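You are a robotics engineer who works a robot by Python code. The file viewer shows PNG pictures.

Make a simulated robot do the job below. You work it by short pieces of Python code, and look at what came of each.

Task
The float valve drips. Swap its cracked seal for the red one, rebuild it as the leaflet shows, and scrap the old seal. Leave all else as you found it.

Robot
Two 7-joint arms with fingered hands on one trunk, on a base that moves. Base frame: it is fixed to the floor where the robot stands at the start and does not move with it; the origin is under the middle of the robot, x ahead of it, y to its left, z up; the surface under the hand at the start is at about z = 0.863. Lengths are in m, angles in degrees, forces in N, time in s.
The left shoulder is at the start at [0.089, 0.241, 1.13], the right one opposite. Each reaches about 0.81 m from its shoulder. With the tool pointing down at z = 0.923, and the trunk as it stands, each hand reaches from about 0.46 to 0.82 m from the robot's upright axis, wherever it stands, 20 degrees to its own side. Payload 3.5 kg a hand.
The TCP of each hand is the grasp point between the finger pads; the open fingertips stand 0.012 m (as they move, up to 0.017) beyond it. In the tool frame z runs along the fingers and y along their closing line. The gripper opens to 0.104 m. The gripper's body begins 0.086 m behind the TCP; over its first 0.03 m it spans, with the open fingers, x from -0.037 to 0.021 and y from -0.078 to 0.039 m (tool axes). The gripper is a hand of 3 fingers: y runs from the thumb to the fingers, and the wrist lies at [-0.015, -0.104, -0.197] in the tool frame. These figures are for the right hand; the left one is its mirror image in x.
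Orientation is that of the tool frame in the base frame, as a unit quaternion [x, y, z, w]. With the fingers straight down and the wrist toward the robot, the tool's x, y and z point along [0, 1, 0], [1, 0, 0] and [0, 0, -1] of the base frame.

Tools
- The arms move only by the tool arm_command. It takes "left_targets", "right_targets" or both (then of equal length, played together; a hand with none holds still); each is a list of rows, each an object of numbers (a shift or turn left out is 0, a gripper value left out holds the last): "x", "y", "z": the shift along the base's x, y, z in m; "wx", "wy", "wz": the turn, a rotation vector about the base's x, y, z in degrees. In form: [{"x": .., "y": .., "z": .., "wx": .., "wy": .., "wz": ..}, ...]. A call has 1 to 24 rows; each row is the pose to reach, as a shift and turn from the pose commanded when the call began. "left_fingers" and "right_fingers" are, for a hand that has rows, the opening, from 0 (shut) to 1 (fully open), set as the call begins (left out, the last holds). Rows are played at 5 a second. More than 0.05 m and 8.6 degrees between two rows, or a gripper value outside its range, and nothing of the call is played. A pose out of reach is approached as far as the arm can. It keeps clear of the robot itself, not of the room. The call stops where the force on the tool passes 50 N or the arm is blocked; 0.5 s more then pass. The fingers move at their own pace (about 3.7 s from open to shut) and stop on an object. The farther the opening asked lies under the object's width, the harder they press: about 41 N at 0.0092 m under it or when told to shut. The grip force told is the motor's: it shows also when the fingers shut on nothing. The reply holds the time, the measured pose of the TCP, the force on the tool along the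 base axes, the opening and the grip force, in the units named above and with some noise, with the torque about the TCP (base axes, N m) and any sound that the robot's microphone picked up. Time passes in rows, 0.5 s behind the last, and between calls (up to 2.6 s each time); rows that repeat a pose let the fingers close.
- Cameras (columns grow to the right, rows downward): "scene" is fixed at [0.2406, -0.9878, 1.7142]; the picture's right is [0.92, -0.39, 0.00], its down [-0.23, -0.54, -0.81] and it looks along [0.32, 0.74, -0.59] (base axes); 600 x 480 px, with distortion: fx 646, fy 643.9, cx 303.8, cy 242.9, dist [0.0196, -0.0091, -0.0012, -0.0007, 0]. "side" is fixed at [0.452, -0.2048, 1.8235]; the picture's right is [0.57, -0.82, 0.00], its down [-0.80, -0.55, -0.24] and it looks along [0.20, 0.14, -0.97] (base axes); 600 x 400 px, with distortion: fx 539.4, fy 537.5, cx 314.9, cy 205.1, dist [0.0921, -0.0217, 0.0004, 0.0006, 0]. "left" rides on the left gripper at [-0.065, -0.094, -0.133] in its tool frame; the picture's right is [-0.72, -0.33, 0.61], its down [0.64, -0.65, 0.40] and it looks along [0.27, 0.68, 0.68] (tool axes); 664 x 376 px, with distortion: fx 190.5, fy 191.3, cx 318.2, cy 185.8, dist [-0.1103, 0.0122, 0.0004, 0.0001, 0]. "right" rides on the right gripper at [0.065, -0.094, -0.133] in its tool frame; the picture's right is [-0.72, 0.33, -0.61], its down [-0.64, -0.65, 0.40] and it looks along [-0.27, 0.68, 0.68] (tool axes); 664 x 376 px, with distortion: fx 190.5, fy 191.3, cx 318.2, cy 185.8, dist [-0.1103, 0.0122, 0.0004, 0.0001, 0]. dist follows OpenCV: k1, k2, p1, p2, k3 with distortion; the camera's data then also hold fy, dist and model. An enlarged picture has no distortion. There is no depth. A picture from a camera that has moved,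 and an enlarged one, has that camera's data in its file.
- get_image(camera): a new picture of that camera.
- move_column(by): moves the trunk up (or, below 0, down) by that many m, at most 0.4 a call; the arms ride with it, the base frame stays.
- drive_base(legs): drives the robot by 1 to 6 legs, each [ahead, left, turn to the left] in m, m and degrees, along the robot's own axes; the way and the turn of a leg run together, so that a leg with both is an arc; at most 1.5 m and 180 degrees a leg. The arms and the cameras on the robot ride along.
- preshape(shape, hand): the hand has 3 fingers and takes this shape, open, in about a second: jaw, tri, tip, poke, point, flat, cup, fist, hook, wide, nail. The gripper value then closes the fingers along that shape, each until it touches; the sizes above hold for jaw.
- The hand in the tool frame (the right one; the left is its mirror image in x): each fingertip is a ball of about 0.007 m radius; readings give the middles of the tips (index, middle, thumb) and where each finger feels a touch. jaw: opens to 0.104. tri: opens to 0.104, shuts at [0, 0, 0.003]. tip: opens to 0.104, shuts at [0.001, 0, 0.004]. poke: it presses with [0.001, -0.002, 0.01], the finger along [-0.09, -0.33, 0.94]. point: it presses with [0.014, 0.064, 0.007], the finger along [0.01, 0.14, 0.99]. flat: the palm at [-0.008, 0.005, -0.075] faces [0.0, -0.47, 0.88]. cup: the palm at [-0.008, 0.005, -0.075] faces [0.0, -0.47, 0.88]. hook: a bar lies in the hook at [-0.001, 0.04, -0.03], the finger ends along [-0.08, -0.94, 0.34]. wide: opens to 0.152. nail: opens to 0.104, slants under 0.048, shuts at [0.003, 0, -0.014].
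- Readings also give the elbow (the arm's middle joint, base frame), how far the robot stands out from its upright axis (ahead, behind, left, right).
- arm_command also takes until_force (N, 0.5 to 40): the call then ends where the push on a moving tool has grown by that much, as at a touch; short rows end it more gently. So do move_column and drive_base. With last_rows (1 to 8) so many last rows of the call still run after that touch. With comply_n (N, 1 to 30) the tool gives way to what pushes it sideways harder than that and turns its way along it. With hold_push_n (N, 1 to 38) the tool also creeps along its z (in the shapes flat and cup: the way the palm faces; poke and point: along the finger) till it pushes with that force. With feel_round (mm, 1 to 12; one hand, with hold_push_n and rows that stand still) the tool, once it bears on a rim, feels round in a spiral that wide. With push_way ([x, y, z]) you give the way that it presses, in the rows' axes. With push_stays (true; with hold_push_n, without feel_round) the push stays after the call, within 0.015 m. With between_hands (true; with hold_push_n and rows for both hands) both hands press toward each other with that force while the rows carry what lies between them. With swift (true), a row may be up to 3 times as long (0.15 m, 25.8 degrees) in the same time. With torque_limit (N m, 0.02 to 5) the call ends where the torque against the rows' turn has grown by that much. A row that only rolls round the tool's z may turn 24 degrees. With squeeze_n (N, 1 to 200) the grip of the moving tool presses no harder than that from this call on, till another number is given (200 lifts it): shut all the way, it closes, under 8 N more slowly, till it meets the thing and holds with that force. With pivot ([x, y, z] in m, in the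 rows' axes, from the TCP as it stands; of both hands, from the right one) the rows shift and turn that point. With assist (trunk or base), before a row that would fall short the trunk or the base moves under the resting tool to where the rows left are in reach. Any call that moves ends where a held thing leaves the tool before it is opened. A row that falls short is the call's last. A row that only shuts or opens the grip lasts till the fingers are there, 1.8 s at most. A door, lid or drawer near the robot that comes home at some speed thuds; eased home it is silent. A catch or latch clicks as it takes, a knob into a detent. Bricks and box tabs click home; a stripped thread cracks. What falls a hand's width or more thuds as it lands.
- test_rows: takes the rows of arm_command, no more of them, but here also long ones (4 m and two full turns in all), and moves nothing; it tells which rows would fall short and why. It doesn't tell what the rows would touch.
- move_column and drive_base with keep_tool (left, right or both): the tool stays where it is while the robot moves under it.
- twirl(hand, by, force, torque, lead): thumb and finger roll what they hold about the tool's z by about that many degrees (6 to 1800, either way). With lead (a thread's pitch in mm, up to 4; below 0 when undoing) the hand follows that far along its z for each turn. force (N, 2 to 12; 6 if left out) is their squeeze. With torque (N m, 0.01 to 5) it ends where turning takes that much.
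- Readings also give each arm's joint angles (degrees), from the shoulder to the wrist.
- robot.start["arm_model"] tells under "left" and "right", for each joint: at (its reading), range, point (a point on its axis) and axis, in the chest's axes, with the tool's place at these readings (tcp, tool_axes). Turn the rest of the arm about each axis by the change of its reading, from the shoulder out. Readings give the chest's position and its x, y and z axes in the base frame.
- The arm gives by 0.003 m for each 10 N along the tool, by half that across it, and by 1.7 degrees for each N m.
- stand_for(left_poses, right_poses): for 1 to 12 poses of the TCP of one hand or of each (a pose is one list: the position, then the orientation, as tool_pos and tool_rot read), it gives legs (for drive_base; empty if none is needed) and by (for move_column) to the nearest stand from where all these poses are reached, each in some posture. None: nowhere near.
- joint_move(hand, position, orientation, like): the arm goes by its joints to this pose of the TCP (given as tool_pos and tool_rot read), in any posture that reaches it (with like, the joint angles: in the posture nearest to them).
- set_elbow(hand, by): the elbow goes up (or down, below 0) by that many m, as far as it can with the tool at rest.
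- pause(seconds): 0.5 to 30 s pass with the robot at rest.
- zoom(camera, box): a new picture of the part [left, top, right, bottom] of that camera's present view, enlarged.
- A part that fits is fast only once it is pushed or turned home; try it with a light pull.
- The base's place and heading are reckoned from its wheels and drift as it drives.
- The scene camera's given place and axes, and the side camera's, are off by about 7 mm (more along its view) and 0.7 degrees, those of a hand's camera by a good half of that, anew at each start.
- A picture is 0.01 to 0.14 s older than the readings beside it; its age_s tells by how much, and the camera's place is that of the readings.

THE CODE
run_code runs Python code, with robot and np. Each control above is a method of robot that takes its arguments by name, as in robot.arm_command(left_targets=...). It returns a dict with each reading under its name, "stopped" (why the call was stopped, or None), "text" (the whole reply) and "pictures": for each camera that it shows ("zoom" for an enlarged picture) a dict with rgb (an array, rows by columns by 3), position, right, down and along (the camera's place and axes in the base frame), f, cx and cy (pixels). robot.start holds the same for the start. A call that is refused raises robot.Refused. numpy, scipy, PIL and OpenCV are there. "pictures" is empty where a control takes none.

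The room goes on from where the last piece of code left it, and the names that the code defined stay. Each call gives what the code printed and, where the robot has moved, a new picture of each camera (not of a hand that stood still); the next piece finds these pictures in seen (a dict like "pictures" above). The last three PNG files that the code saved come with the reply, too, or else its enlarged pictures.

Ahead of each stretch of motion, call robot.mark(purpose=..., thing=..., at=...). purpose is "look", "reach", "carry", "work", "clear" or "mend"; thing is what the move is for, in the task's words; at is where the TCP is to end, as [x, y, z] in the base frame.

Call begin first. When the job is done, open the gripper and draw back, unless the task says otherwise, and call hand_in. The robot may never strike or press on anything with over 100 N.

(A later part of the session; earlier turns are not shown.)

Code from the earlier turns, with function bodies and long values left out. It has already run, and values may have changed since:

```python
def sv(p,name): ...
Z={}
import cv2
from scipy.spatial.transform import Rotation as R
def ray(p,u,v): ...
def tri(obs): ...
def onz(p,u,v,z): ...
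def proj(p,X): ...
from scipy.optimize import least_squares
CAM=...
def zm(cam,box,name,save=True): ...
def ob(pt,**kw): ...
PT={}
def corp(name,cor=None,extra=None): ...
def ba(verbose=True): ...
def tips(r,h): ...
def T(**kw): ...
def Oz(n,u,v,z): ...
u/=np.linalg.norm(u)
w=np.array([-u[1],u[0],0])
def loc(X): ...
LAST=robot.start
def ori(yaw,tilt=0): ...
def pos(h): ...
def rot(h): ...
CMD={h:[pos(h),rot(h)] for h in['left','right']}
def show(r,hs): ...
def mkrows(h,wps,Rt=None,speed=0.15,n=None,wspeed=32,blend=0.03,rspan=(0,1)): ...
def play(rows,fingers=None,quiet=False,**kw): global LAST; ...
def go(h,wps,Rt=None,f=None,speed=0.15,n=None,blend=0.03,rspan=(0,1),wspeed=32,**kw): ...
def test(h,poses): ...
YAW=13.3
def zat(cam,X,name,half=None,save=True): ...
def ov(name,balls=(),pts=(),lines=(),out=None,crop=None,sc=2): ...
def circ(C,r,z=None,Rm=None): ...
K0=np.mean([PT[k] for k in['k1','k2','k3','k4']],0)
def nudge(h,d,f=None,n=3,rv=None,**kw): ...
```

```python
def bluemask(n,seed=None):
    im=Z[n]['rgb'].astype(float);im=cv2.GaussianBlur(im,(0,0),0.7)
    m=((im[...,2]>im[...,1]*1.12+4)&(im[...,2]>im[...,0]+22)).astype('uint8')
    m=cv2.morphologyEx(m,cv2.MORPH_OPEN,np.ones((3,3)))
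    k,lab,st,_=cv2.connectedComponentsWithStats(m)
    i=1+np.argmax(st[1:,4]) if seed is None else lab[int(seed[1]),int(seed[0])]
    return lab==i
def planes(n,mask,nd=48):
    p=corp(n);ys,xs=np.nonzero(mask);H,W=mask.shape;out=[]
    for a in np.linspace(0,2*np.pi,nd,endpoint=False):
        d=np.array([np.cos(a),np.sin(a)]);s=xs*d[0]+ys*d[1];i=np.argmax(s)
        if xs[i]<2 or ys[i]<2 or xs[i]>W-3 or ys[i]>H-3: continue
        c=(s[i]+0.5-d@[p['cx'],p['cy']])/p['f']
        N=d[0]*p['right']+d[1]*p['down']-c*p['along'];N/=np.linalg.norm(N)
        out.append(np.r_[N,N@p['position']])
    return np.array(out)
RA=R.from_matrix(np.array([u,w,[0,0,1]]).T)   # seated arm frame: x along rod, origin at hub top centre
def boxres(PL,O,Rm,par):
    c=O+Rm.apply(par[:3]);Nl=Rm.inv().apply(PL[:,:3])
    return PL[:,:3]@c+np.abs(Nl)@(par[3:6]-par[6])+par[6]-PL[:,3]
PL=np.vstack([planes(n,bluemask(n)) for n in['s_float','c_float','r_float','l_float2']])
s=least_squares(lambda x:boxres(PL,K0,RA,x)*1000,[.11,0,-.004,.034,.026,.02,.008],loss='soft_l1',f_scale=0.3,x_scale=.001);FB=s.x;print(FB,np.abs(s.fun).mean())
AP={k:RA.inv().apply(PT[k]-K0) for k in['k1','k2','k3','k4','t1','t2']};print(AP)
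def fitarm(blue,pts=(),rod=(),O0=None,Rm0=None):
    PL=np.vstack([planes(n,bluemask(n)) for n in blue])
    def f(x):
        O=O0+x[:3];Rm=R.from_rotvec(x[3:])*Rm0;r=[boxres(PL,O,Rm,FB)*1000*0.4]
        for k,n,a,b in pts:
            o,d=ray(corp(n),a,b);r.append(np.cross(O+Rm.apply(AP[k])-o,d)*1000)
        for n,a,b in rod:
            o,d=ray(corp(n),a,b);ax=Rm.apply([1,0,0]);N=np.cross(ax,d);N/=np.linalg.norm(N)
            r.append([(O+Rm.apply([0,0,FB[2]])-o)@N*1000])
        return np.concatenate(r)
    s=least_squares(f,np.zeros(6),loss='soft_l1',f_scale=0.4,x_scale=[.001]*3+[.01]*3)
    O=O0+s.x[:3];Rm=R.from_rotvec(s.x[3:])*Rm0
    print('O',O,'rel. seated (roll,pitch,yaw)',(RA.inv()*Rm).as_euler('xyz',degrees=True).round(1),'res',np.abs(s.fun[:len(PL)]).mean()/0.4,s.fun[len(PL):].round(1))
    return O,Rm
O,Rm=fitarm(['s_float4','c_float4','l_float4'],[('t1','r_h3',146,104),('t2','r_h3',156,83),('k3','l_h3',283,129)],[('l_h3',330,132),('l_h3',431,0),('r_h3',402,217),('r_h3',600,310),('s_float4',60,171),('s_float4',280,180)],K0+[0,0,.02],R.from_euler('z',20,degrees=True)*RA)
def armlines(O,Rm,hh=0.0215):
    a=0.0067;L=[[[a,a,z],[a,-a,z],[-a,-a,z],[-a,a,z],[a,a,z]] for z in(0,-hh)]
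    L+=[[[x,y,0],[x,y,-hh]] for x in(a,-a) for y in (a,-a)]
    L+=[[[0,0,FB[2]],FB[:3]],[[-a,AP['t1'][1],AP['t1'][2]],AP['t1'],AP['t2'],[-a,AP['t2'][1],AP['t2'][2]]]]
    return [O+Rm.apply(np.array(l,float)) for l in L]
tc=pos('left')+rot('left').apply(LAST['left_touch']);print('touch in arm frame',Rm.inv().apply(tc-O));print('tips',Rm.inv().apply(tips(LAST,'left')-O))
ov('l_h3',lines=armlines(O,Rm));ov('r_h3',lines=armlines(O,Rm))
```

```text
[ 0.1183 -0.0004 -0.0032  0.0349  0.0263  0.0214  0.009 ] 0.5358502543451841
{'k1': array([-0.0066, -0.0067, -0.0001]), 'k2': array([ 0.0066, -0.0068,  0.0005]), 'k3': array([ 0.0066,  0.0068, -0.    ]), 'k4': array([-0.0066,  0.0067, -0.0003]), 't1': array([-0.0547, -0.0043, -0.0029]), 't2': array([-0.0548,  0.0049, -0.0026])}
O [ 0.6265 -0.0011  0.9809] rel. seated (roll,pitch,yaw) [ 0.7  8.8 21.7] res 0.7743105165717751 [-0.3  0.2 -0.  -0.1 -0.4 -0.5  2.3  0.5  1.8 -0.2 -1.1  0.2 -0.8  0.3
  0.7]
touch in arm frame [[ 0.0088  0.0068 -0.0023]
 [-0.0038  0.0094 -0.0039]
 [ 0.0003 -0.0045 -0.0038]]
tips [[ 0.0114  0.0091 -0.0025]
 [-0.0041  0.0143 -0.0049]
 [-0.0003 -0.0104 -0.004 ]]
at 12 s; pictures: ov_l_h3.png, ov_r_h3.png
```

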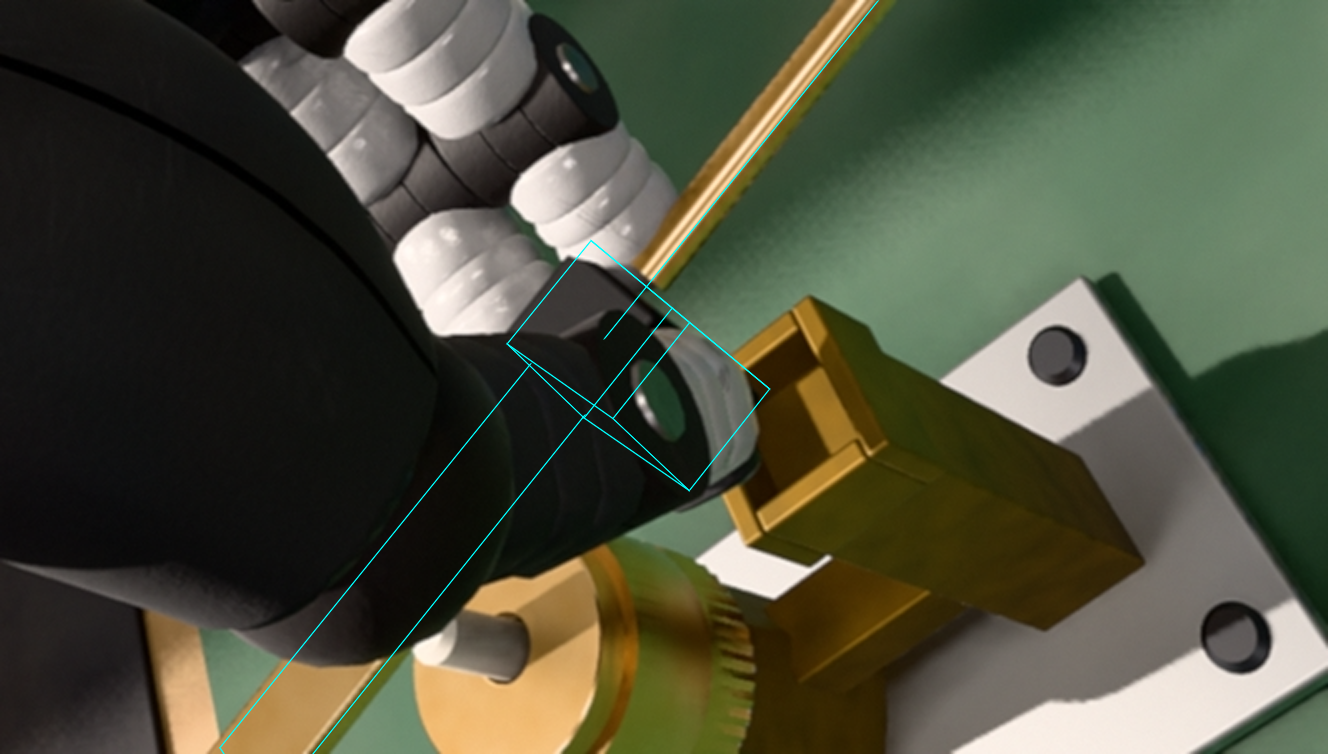

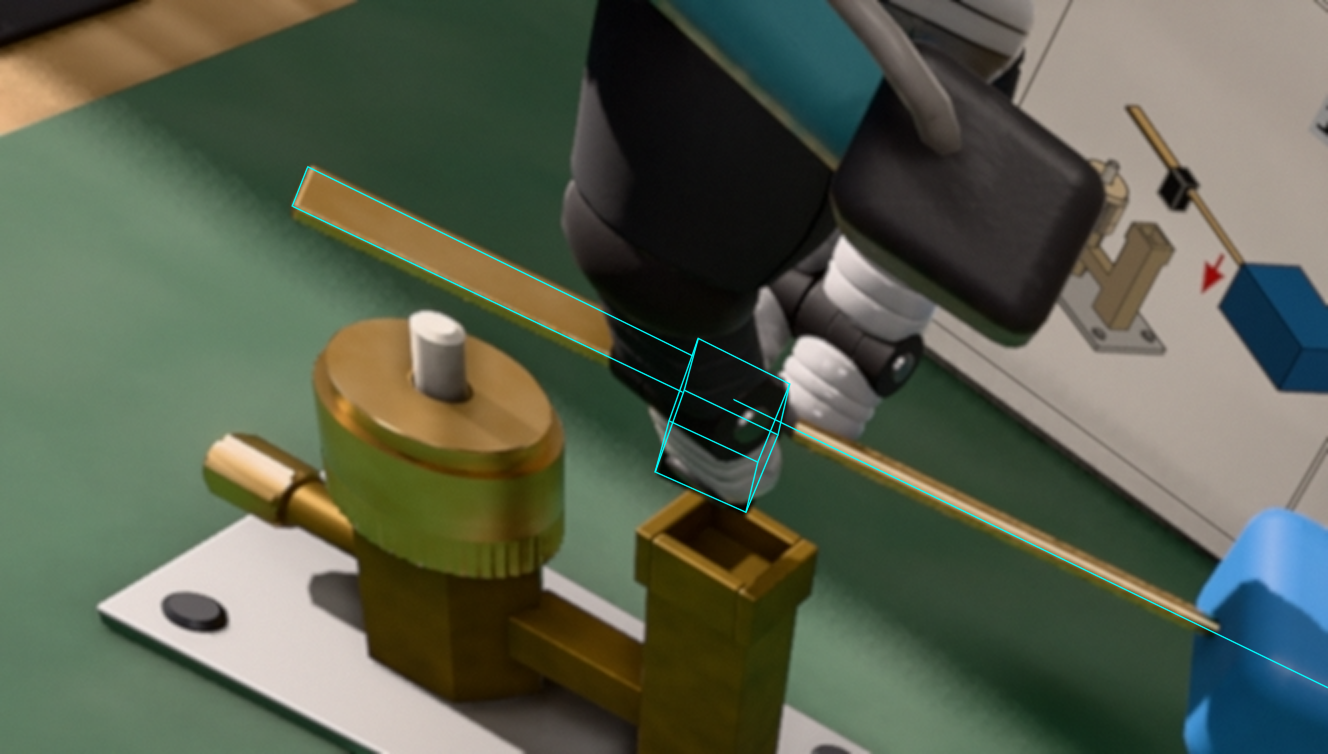

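```python
Z['side0']=robot.start['pictures']['side'];CAM['side0']='side';Z['left0']=robot.start['pictures']['left'];CAM['left0']='left'
print('fitting top',T(side0=(38,124),left0=(276,321)))
print('wrench',Oz('side0',143,113,.875),Oz('side0',135,185,.875),'leaflet2',Oz('side0',149,51,.863),Oz('side0',0,10,.863),'leaflet',Oz('side0',284,105,.863),Oz('side0',493,193,.863))
print('mat',Oz('side0',142,271,.863),Oz('side0',449,397,.863))
INH=(rot('left').inv().apply(O-pos('left')),rot('left').inv()*Rm)
RL=RA*INH[1].inv()
test('left',[([.627,0,1.015],ori(5)),([.57,.35,1.01],RL),([.627,-.003,1.0],RL),([.627,-.003,.955],RL)])
```

```text
fitting top (array([0.4855, 0.3977, 0.9261]), [0.6, 0.6])
wrench [0.6117 0.2926 0.875 ] [0.4944 0.217  0.875 ] leaflet2 [0.7213 0.3693 0.863 ] [0.6261 0.6522 0.863 ] leaflet [0.7779 0.0909 0.863 ] [ 0.8498 -0.3217  0.863 ]
mat [0.3796 0.1129 0.863 ] [ 0.5048 -0.4353  0.863 ]
every row is in reach
left fingertips at the last pose, as now bent (base frame): [[0.639, -0.011, 0.952], [0.64, 0.005, 0.951], [0.617, -0.005, 0.952]]
at 12 s; pictures: scene, side
```

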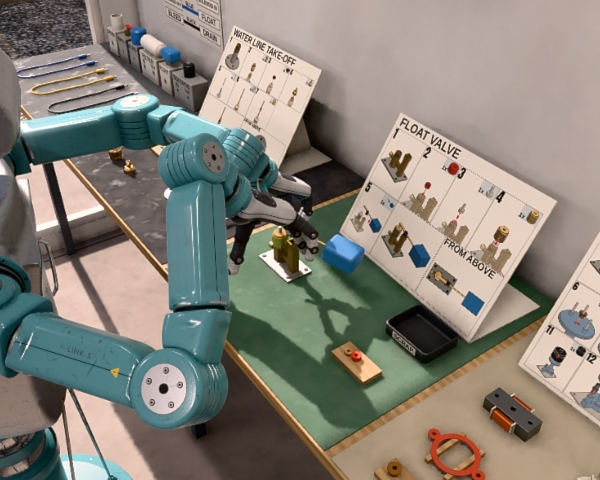

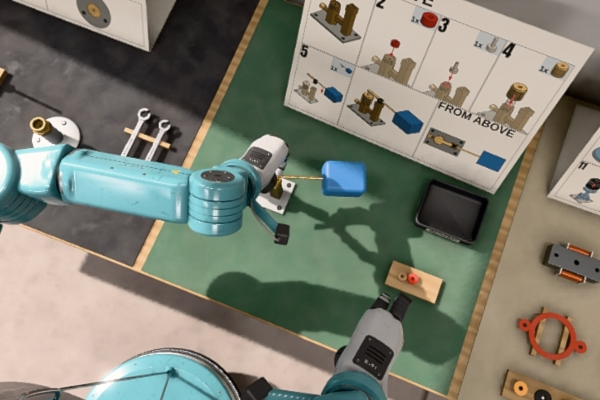

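```python
def floatpx():
    zm('left',[315,85,445,185],'tmp',False);m=bluemask('tmp');ys,xs=np.nonzero(m);return np.array([xs.mean(),ys.mean(),m.sum()])
print(floatpx())
LAST=r=robot.pause(seconds=1.0);show(r,['left'])
print(floatpx())
```

```text
[  380.9724   176.3031 60309.    ]
t 13.2 stopped: None
  left [0.6273, -0.0021, 0.98] rpy [ 0.2 -0.  13.3] F [0.3, 0.3, -0.8] T [0.06, 0.01, -0.03] open 0.0078 grip 17.9 
   tips [[-0.0048, 0.0123, 0.0027], [0.0113, 0.0111, 0.0031], [-0.0001, -0.0101, 0.0041]] q [104.4, 3.9, -85.6, 71.5, 55.2, -89.2, 79.5]
   left_mean force : [-0.27, -0.17, -0.35]
   left_touch : [[-0.0041, 0.0085, 0.0023], [0.0092, 0.0063, 0.0024], [0.0012, -0.0048, 0.0027]]
   right_mean force : [0.07, -0.15, 0.39]
[  387.4305   180.0488 61413.    ]
at 13 s; pictures: scene, side, 068_zoom.png, 070_zoom.png
```

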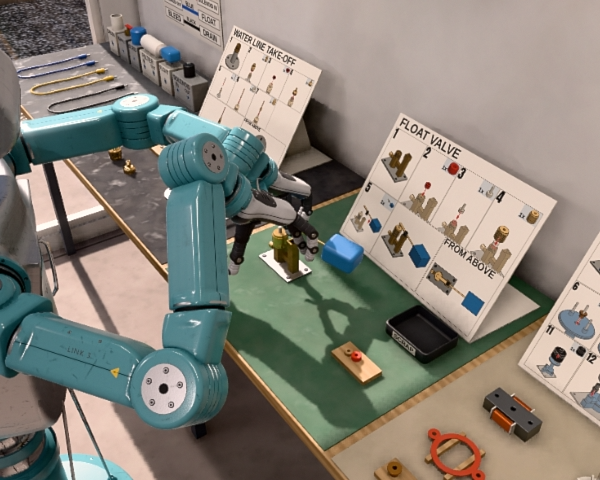

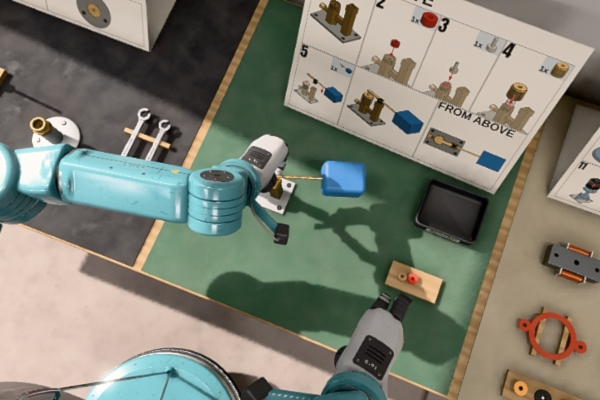

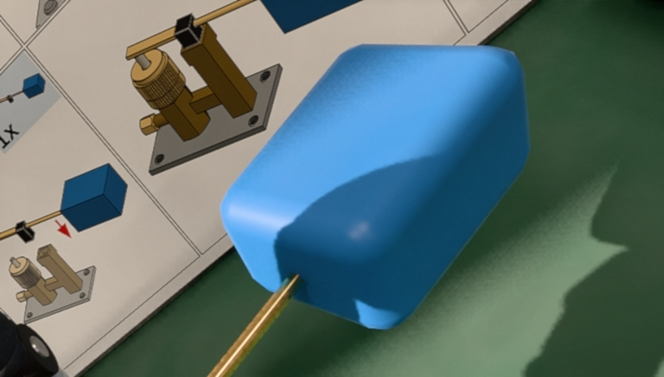

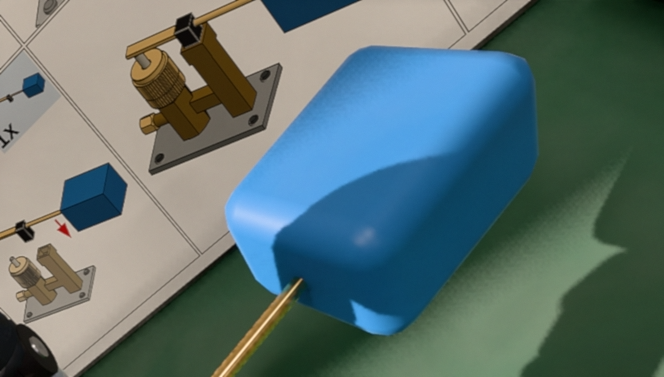

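```python
RL=R.from_rotvec(-w*2.0,degrees=True)*RA*INH[1].inv()
test('left',[([.60,-.01,.99],ori(5)),([.52,-.03,.96],RL),([.52,-.03,.88],RL)])
```

```text
every row is in reach
left fingertips at the last pose, as now bent (base frame): [[0.532, -0.038, 0.878], [0.533, -0.021, 0.875], [0.511, -0.031, 0.876]]
at 13 s; pictures: scene, side
```

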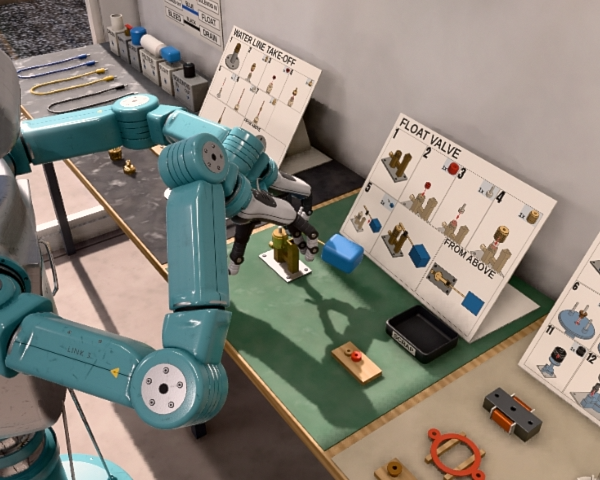

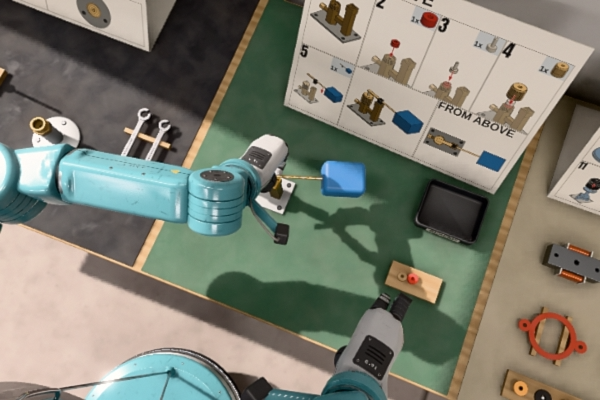

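```python
robot.mark(purpose='carry',thing='float arm',at=[0.52,-0.03,0.884])
r=go('left',[[.61,-.007,.995],[.52,-.03,.985],[.52,-.03,.897]],RL,speed=0.12,blend=0.045,rspan=(0,0.8))
r=go('left',[[.52,-.03,.877]],None,n=7,until_force=2.5)
zat('left',pos('left'),'l_d1',70);zat('right',pos('left')+[0,-.05,0],'r_d1',70);zat('scene',pos('left')+[0,-.05,0],'c_d1',70)
```

```text
t 15.8 stopped: None
  left [0.5218, -0.0305, 0.8966] rpy [-10.2  -3.5  -8.2] F [-0.1, -0.6, -1.6] T [0.04, -0.01, 0.0] open 0.0084 grip 17.2 
   tips [[-0.0047, 0.0118, 0.0032], [0.0119, 0.0122, 0.0028], [0.0008, -0.0098, 0.0035]] q [92.3, 19.4, -89.7, 108.3, 41.7, -76.0, 88.8]
   left_touch : [[-0.0035, 0.0087, 0.0038], [0.0109, 0.0077, 0.0028], [0.0019, -0.0049, 0.003]]
   left joints allow a turn about the tool's z of : [50.0, -130.0]
t 17.6 stopped: stopped in row 6 (left hand): the force on the tool changed by as much as was asked; the commanded pose now lies on the row's line, as far along as the tool got
  left [0.5203, -0.032, 0.8862] rpy [-10.1  -3.4  -8.2] F [0.8, 0.5, 1.1] T [0.07, 0.0, 0.05] open 0.0085 grip 20.4 
   tips [[-0.006, 0.0111, 0.0025], [0.0112, 0.0124, 0.0028], [0.0008, -0.0098, 0.0035]] q [91.7, 19.1, -91.3, 107.7, 40.5, -74.8, 89.9]
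   left_touch : [[-0.0048, 0.0085, 0.0031], [0.0112, 0.0079, 0.003], [0.0024, -0.0051, 0.0027]]
   left joints allow a turn about the tool's z of : [50.0, -130.0]
   stopped in row 6 (left hand) : the force on the tool changed by as much as was asked; the commanded pose now lies on the row's line, as far along as the tool got
at 18 s; pictures: scene, left, side, l_d1.png, r_d1.png, c_d1.png
```

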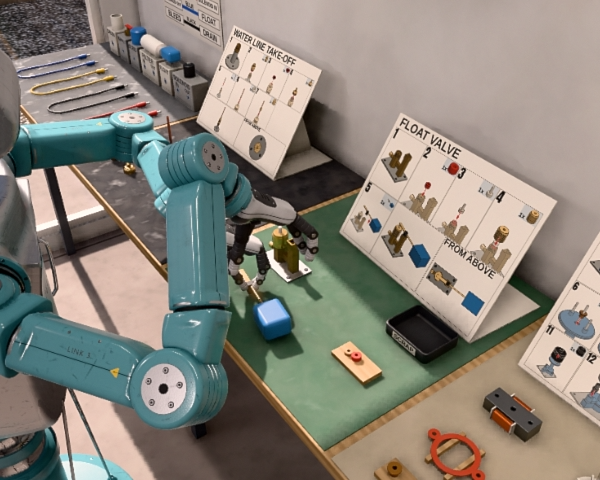

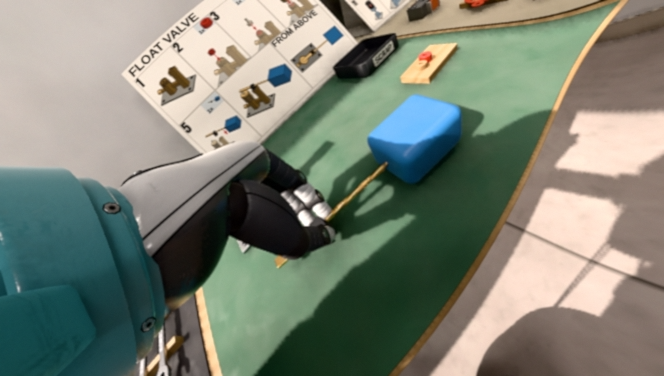

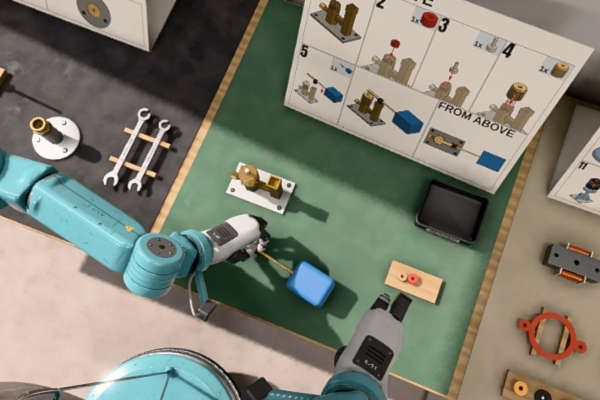

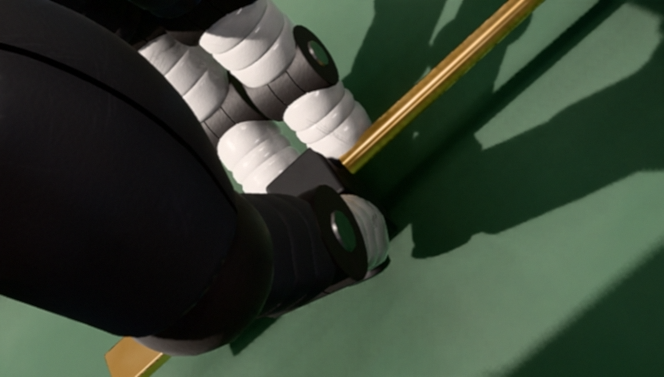

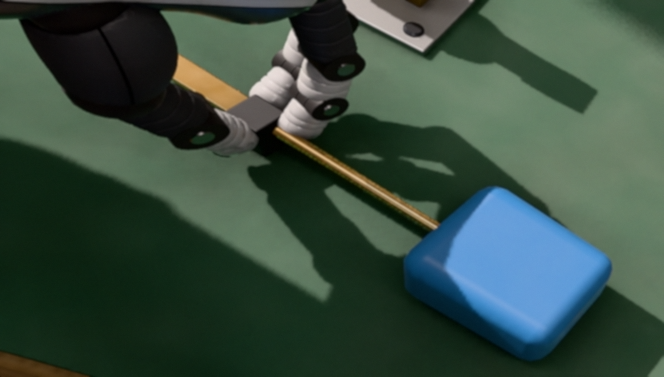

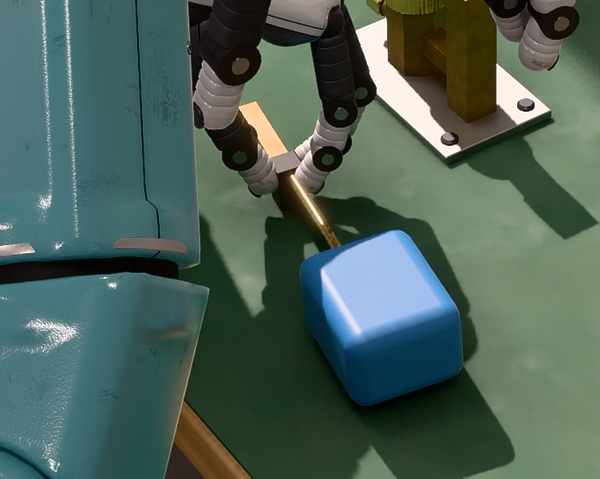

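```python
zm('side',[218,150,318,217],'s_v3');zm('right',[110,75,221,138],'r_v3');zm('scene',[240,210,340,290],'c_v3')
```

```text
at 18 s; pictures: s_v3.png, r_v3.png, c_v3.png
```

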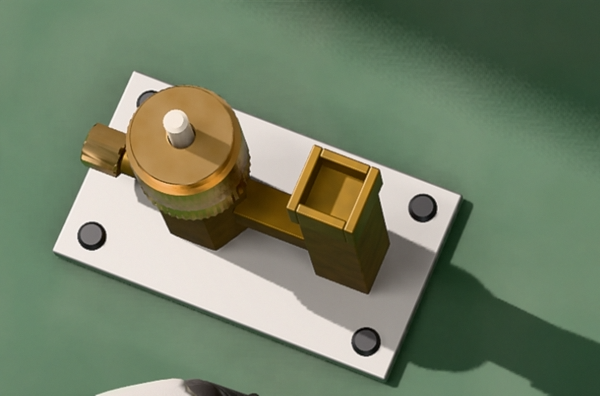

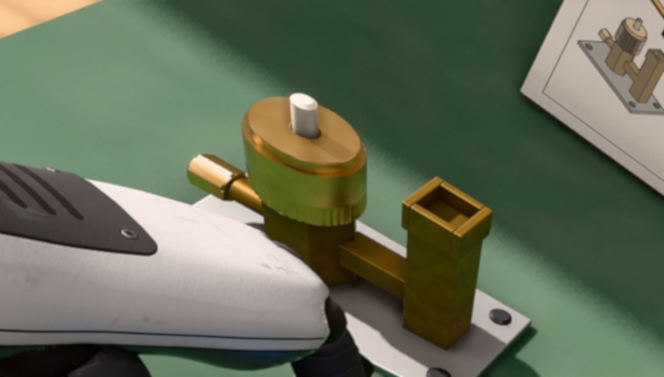

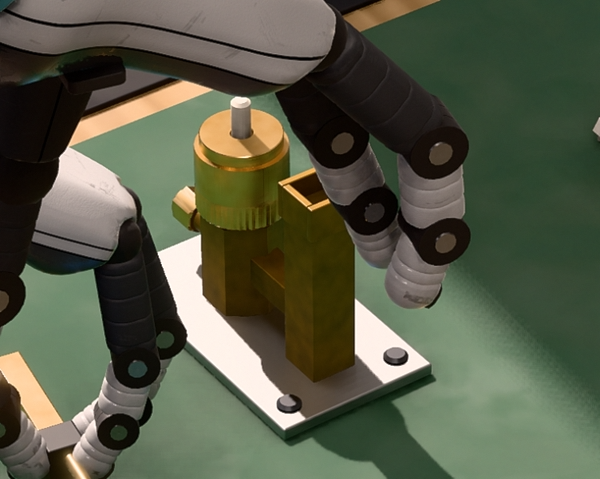

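```python
ob('stem',s_v3=(176,120.5),r_v3=(303.5,101),c_v3=(240,101.5),l_h3=(215,321))
ob('hole',s_v3=(180,135.5),r_v3=(305.5,130),c_v3=(241,133),l_h3=(253,324))
ob('so1',s_v3=(287,206),r_v3=(402,201),c_v3=(278,181),l_h3=(374,272))
ob('so2',s_v3=(352,232),r_v3=(458,238),c_v3=(309,210),l_h3=(442,223))
ob('so3',s_v3=(379,168),r_v3=(493,210),l_h3=(405,148))
ob('so4',s_v3=(315,144),r_v3=(438,176))
ob('sc3',s_v3=(422,207),r_v3=(499,315),c_v3=(395,354),l_h3=(528,177));ob('sc2',l_h3=(615.5,318),c_v3=(288.5,401.5))
ba()
V=(PT['stem']+PT['hole'])/2;V[2]=PT['hole'][2];SO=np.mean([PT['so%d'%i] for i in(1,2,3,4)],0);print(V,SO,loc(V),loc(SO))
for n in['s_v3','c_v3']: ov(n,lines=[circ(V,.0147),circ(V,.0165,V[2]-.004),circ(V,.0165,V[2]-.028)],crop=[100,60,400,300],sc=4)
```

```text
b1 [ 0.6428 -0.2394  0.8722] [1.7 1.6 2.3]
b2 [ 0.6627 -0.3266  0.8729] [1.8 1.7 2.5]
b3 [ 0.6205 -0.3367  0.8723] [1.7 1.7 2.4]
b4 [ 0.6003 -0.249   0.8716] [1.7 1.7 2.3]
hole [0.6158 0.0459 0.9397] [1.5 1.6 2.1]
k1 [0.6188 0.0045 0.9597] [1.5 1.6 2.1]
k2 [ 0.6216 -0.0082  0.9606] [1.5 1.6 2. ]
k3 [ 0.6348 -0.0051  0.96  ] [1.5 1.6 2.1]
k4 [0.6318 0.0076 0.9595] [1.5 1.6 2.1]
p1 [0.5759 0.0776 0.8677] [1.6 1.7 2.2]
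p2 [ 0.6019 -0.0304  0.8667] [1.6 1.6 2.2]
p3 [ 0.6628 -0.0161  0.8664] [1.7 1.7 2.7]
p4 [0.6375 0.092  0.8671] [1.7 1.7 3. ]
red [ 0.6336 -0.2832  0.8826] [1.7 1.7 2.4]
ring [ 0.6267 -0.2661  0.8794] [1.7 1.7 2.3]
sc1 [0.5864 0.0704 0.8696] [1.6 1.7 2.2]
sc2 [ 0.6075 -0.0188  0.8695] [1.6 1.6 2.2]
sc3 [ 0.6522 -0.0088  0.8696] [1.5 1.6 2.3]
so1 [0.6146 0.0071 0.9449] [1.5 1.6 2.1]
so2 [ 0.6188 -0.012   0.9444] [1.5 1.6 2.1]
so3 [ 0.6389 -0.0078  0.9445] [1.5 1.6 2.3]
so4 [0.6344 0.0112 0.9451] [1.5 1.6 2.4]
stem [0.6153 0.0458 0.9535] [1.5 1.6 2.1]
t1 [0.6095 0.0517 0.9577] [1.5 1.6 2.1]
t2 [0.6184 0.054  0.958 ] [1.5 1.6 2.1]
side [2.7 0.6 8.9] [-0.05 -0.14  0.18]
scene [-1.8  0.1 -8.6] [ 0.03 -0.34 -0.33]
left [-0.7  1.   1.8] [-0.06  0.1  -0.27]
right [ 0.5 -0.9 -1.5] [0.17 0.14 0.26]
rms 0.9252568822497025 [('stem', 'r_v3', array([-3.2, -1.1])), ('stem', 'l_h3', array([ 1.8, -3.7])), ('so2', 'r_v3', array([-0.9, -2.7])), ('so3', 'r_v3', array([-3. , -0.4]))]
[0.6156 0.0459 0.9397] [ 0.6267 -0.0004  0.9447] [-0.048  -0.0001  0.9397] [-0.0004  0.      0.9447]
at 18 s; pictures: ov_s_v3.png, ov_c_v3.png
```

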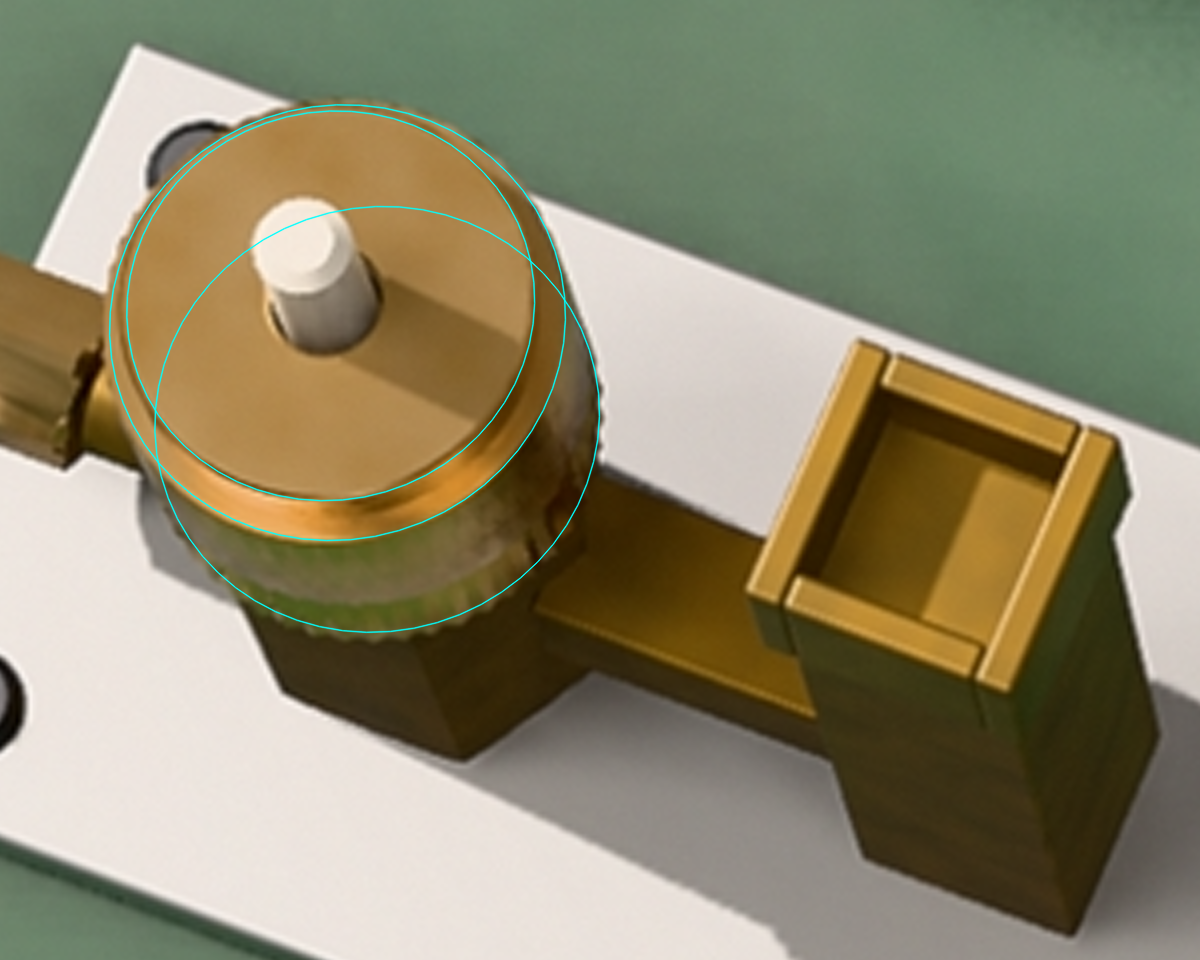

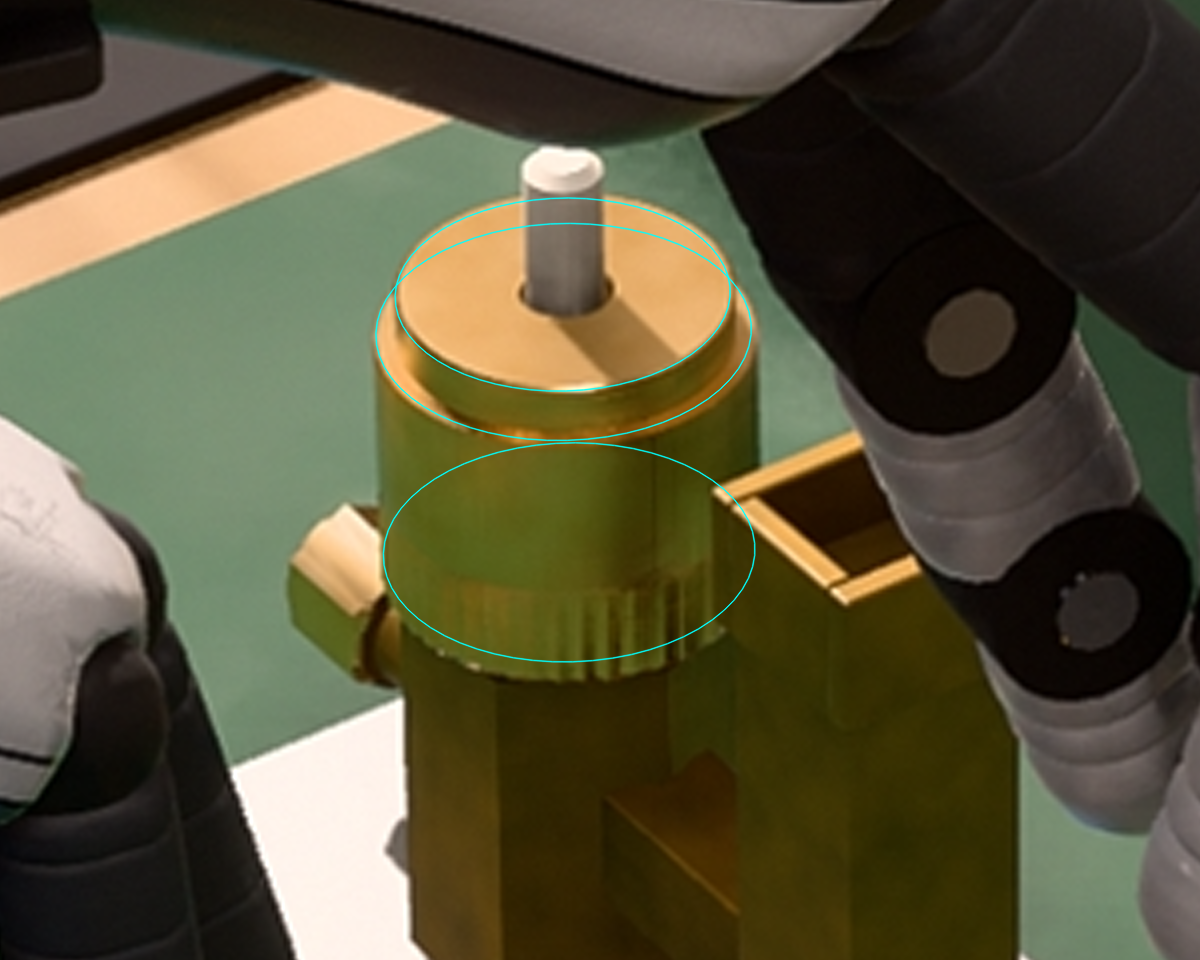

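```python
robot.mark(purpose='clear',thing='float arm',at=[0.52,-0.03,0.93])
p=CMD['left'][0]
rows=[{}]*3+mkrows('left',[[p[0],p[1],.995],[V[0],V[1],.985]],ori(YAW),speed=0.14,blend=0.05,rspan=(0.12,1))
robot.mark(purpose='reach',thing='valve cap',at=[float(V[0]),float(V[1]),0.931])
r=play({'left':rows},{'left':0.06})
LAST=r=robot.preshape(shape='tip',hand='left');show(r,['left'])
zat('side',[.535,-.09,.88],'s_arm',65);zat('right',[.535,-.09,.88],'r_arm',70);zat('scene',[.535,-.09,.88],'c_arm',60)
```

```text
t 21.8 stopped: None
  left [0.6165, 0.0475, 0.9852] rpy [-0.2 -0.1 13.6] F [-0.5, 0.0, -1.0] T [0.01, 0.01, -0.01] open 0.0596 grip 0.0 
   tips [[-0.0063, 0.0369, 0.0039], [0.0115, 0.0373, 0.0045], [-0.0007, -0.0376, 0.0028]] q [104.6, 14.4, -85.6, 83.7, 56.2, -90.2, 81.1]
   left joints allow a turn about the tool's z of : [120.0, -60.0]
t 22.7 stopped: None
  left [0.6162, 0.0474, 0.9853] rpy [-0.2 -0.3 13.6] F [-0.2, 0.5, 0.3] T [-0.01, 0.05, -0.02] open 0.0937 grip 0.1 
   tips [[-0.0001, 0.0583, 0.002], [0.0094, -0.0038, -0.0453], [0.0004, -0.0591, 0.0018]] q [104.6, 14.5, -85.6, 83.8, 56.1, -90.2, 81.2]
at 24 s; pictures: scene, left, side, s_arm.png, r_arm.png, c_arm.png
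```

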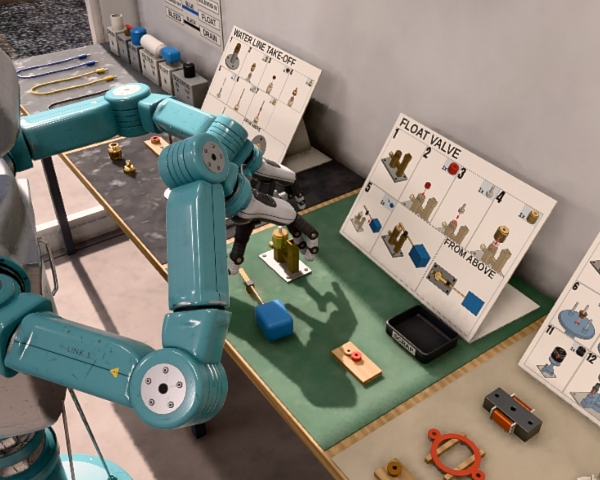

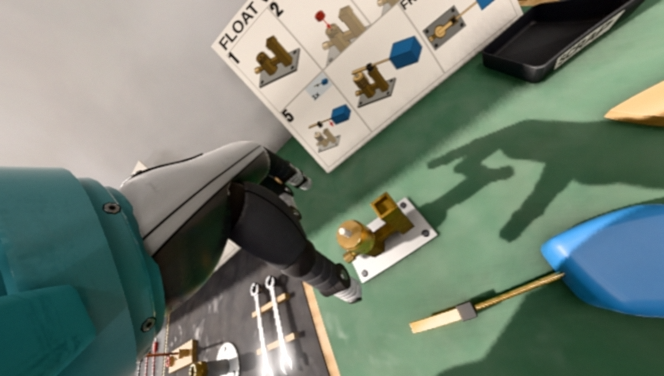

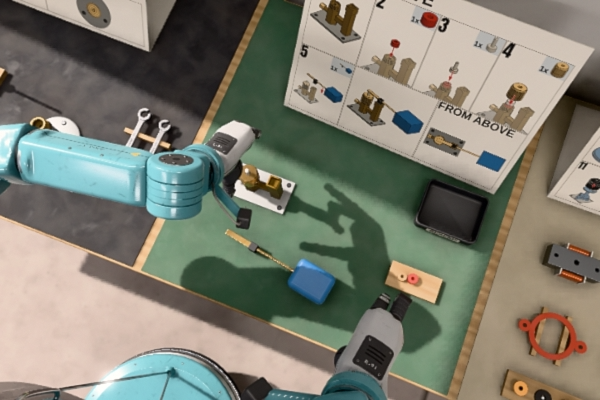

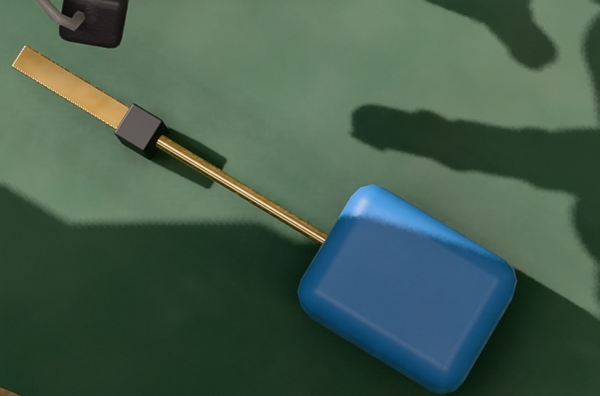

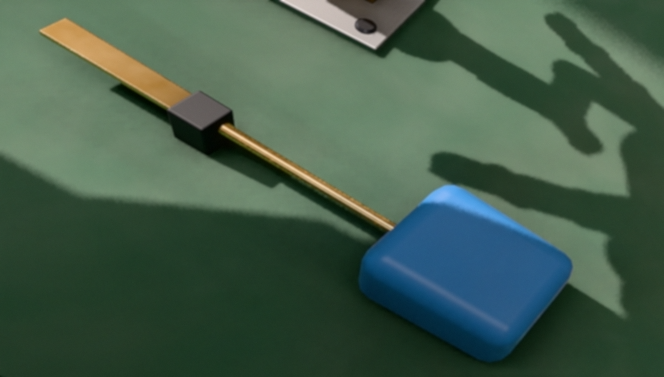

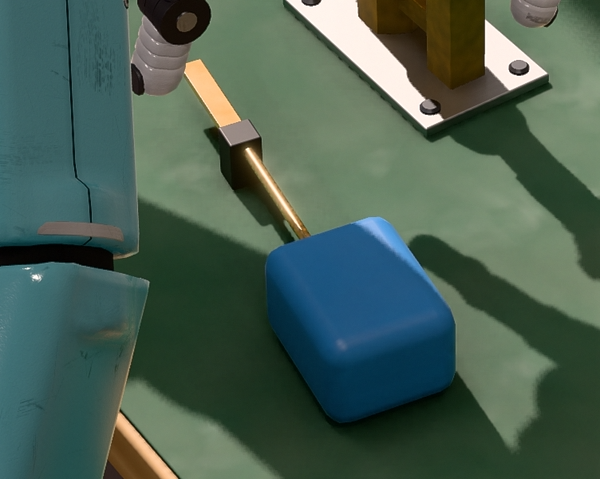

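```python
zat('left',V+[0.005,-0.025,-0.01],'l_c0',65,False);ov('l_c0',pts=PT.values(),lines=[circ(V,.0147)])
r=go('left',[[V[0],V[1],.931]],ori(YAW),f=0.046,n=9)
print(CMD['left'][0])
zat('left',V,'l_c1',60,False);ov('l_c1',tips(r,'left'),pts=PT.values(),lines=[circ(V,.0147)])
zat('scene',V,'c_c1')
```

```text
t 28.2 stopped: None
  left [0.6148, 0.047, 0.9293] rpy [-0.2 -0.3 13.5] F [0.9, 0.2, 0.1] T [0.01, -0.01, 0.04] open 0.0452 grip 0.1 
   tips [[-0.0003, 0.0299, 0.0038], [0.0086, -0.0047, -0.0471], [-0.0005, -0.0316, 0.0034]] q [98.9, 14.7, -88.1, 84.6, 50.9, -86.8, 84.0]
   left joints allow a turn about the tool's z of : [120.0, -70.0]
[0.6156 0.0459 0.931 ]
at 28 s; pictures: scene, left, side, ov_l_c0.png, ov_l_c1.png, c_c1.png
```

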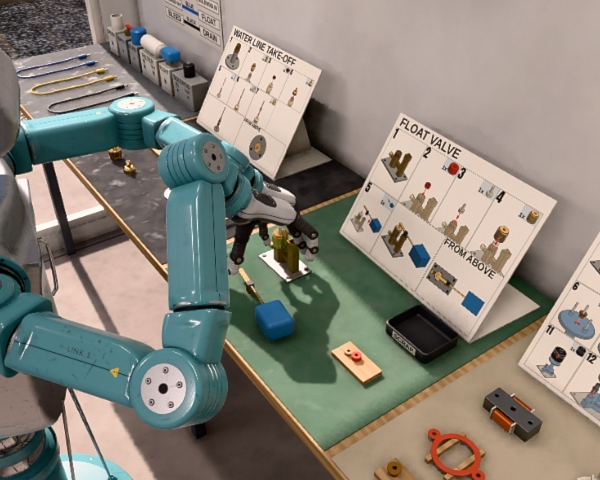

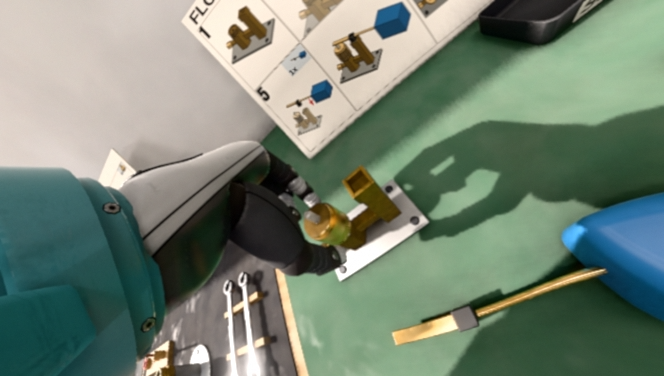

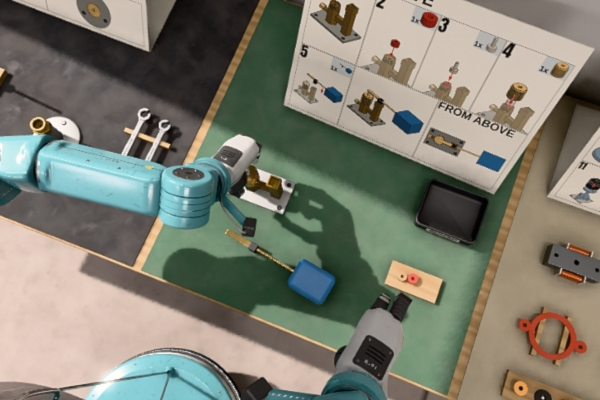

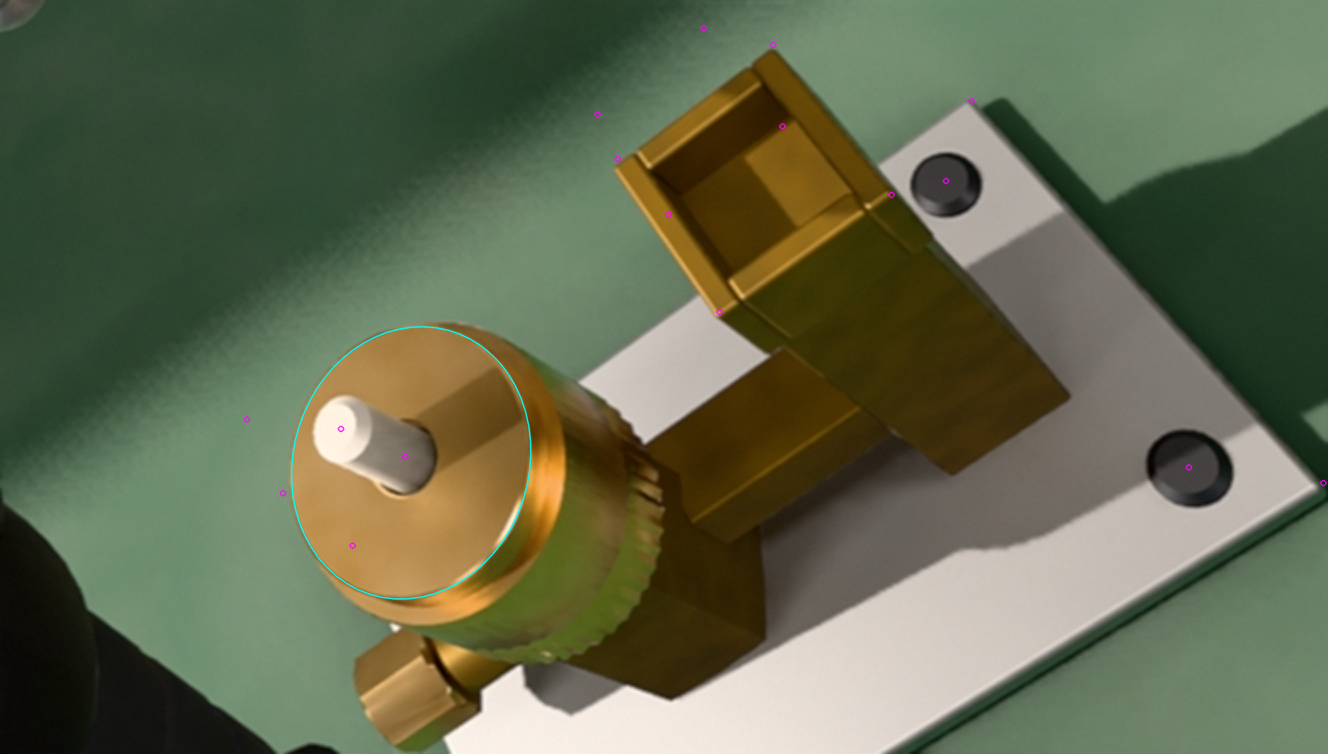

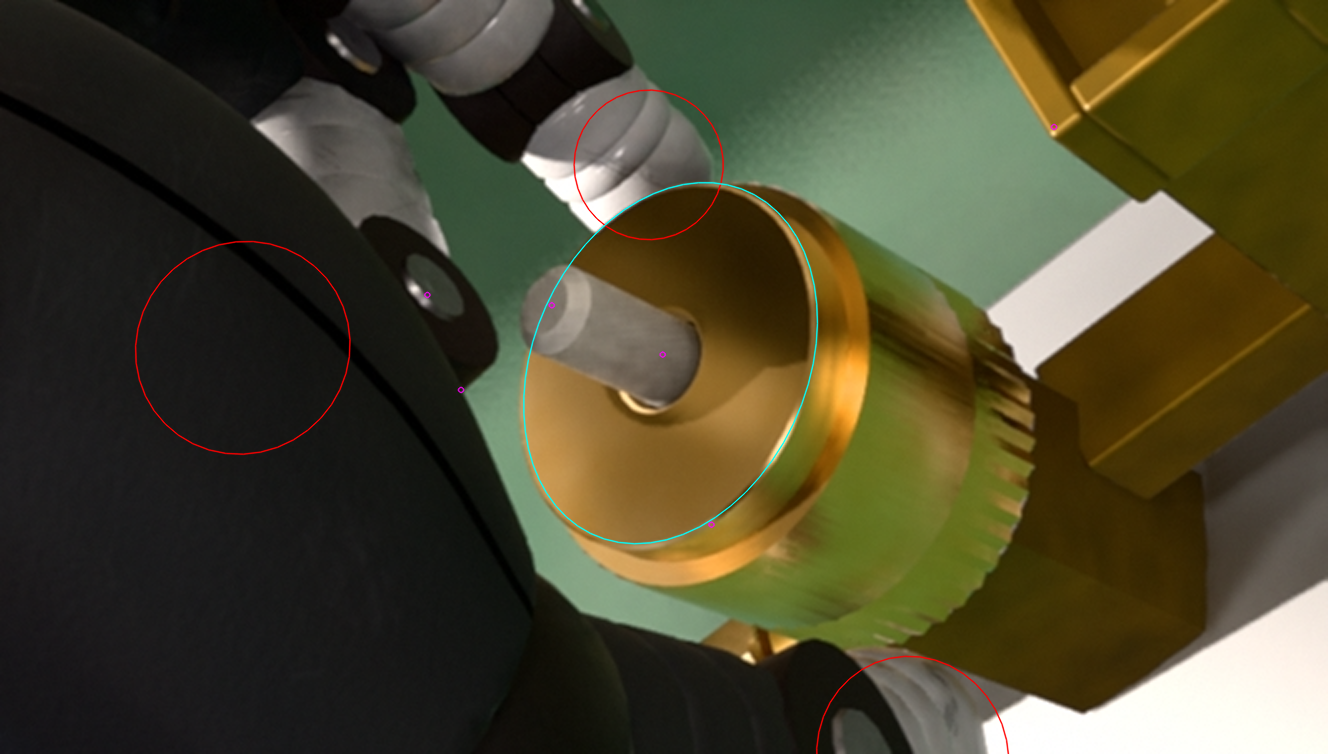

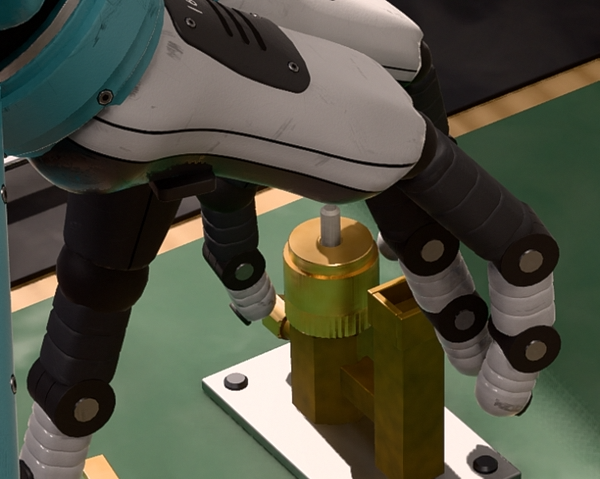

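```python
robot.mark(purpose='work',thing='valve cap',at=[float(V[0]),float(V[1]),0.936])
LAST=r=robot.twirl(hand='left',by=-360,force=10,lead=-2.0);show(r,['left'])
zat('left',V,'l_c2',60,False);ov('l_c2',tips(r,'left'),pts=PT.values(),lines=[circ(V,.0147)])
zat('scene',V,'c_c2',None,False);ov('c_c2',lines=[circ(V,.0147)],crop=[180,150,480,390],sc=3)
```

```text
t 49.3 stopped: the grip shut on nothing
  left [0.6083, 0.0657, 0.9316] rpy [-0.1  0.1 63.9] F [-4.2, 2.3, 1.2] T [0.01, 0.0, -0.05] open 0.0067 grip 12.5 
   tips [[-0.0011, 0.008, 0.0016], [0.0091, -0.0038, -0.0508], [0.0055, 0.0003, -0.0001]] q [92.6, -1.8, -75.5, 60.2, 41.3, -116.5, 113.2]
   fingers rolled : -171.0
   strokes : 3
at 50 s; pictures: scene, left, side, ov_l_c2.png, ov_c_c2.png
```

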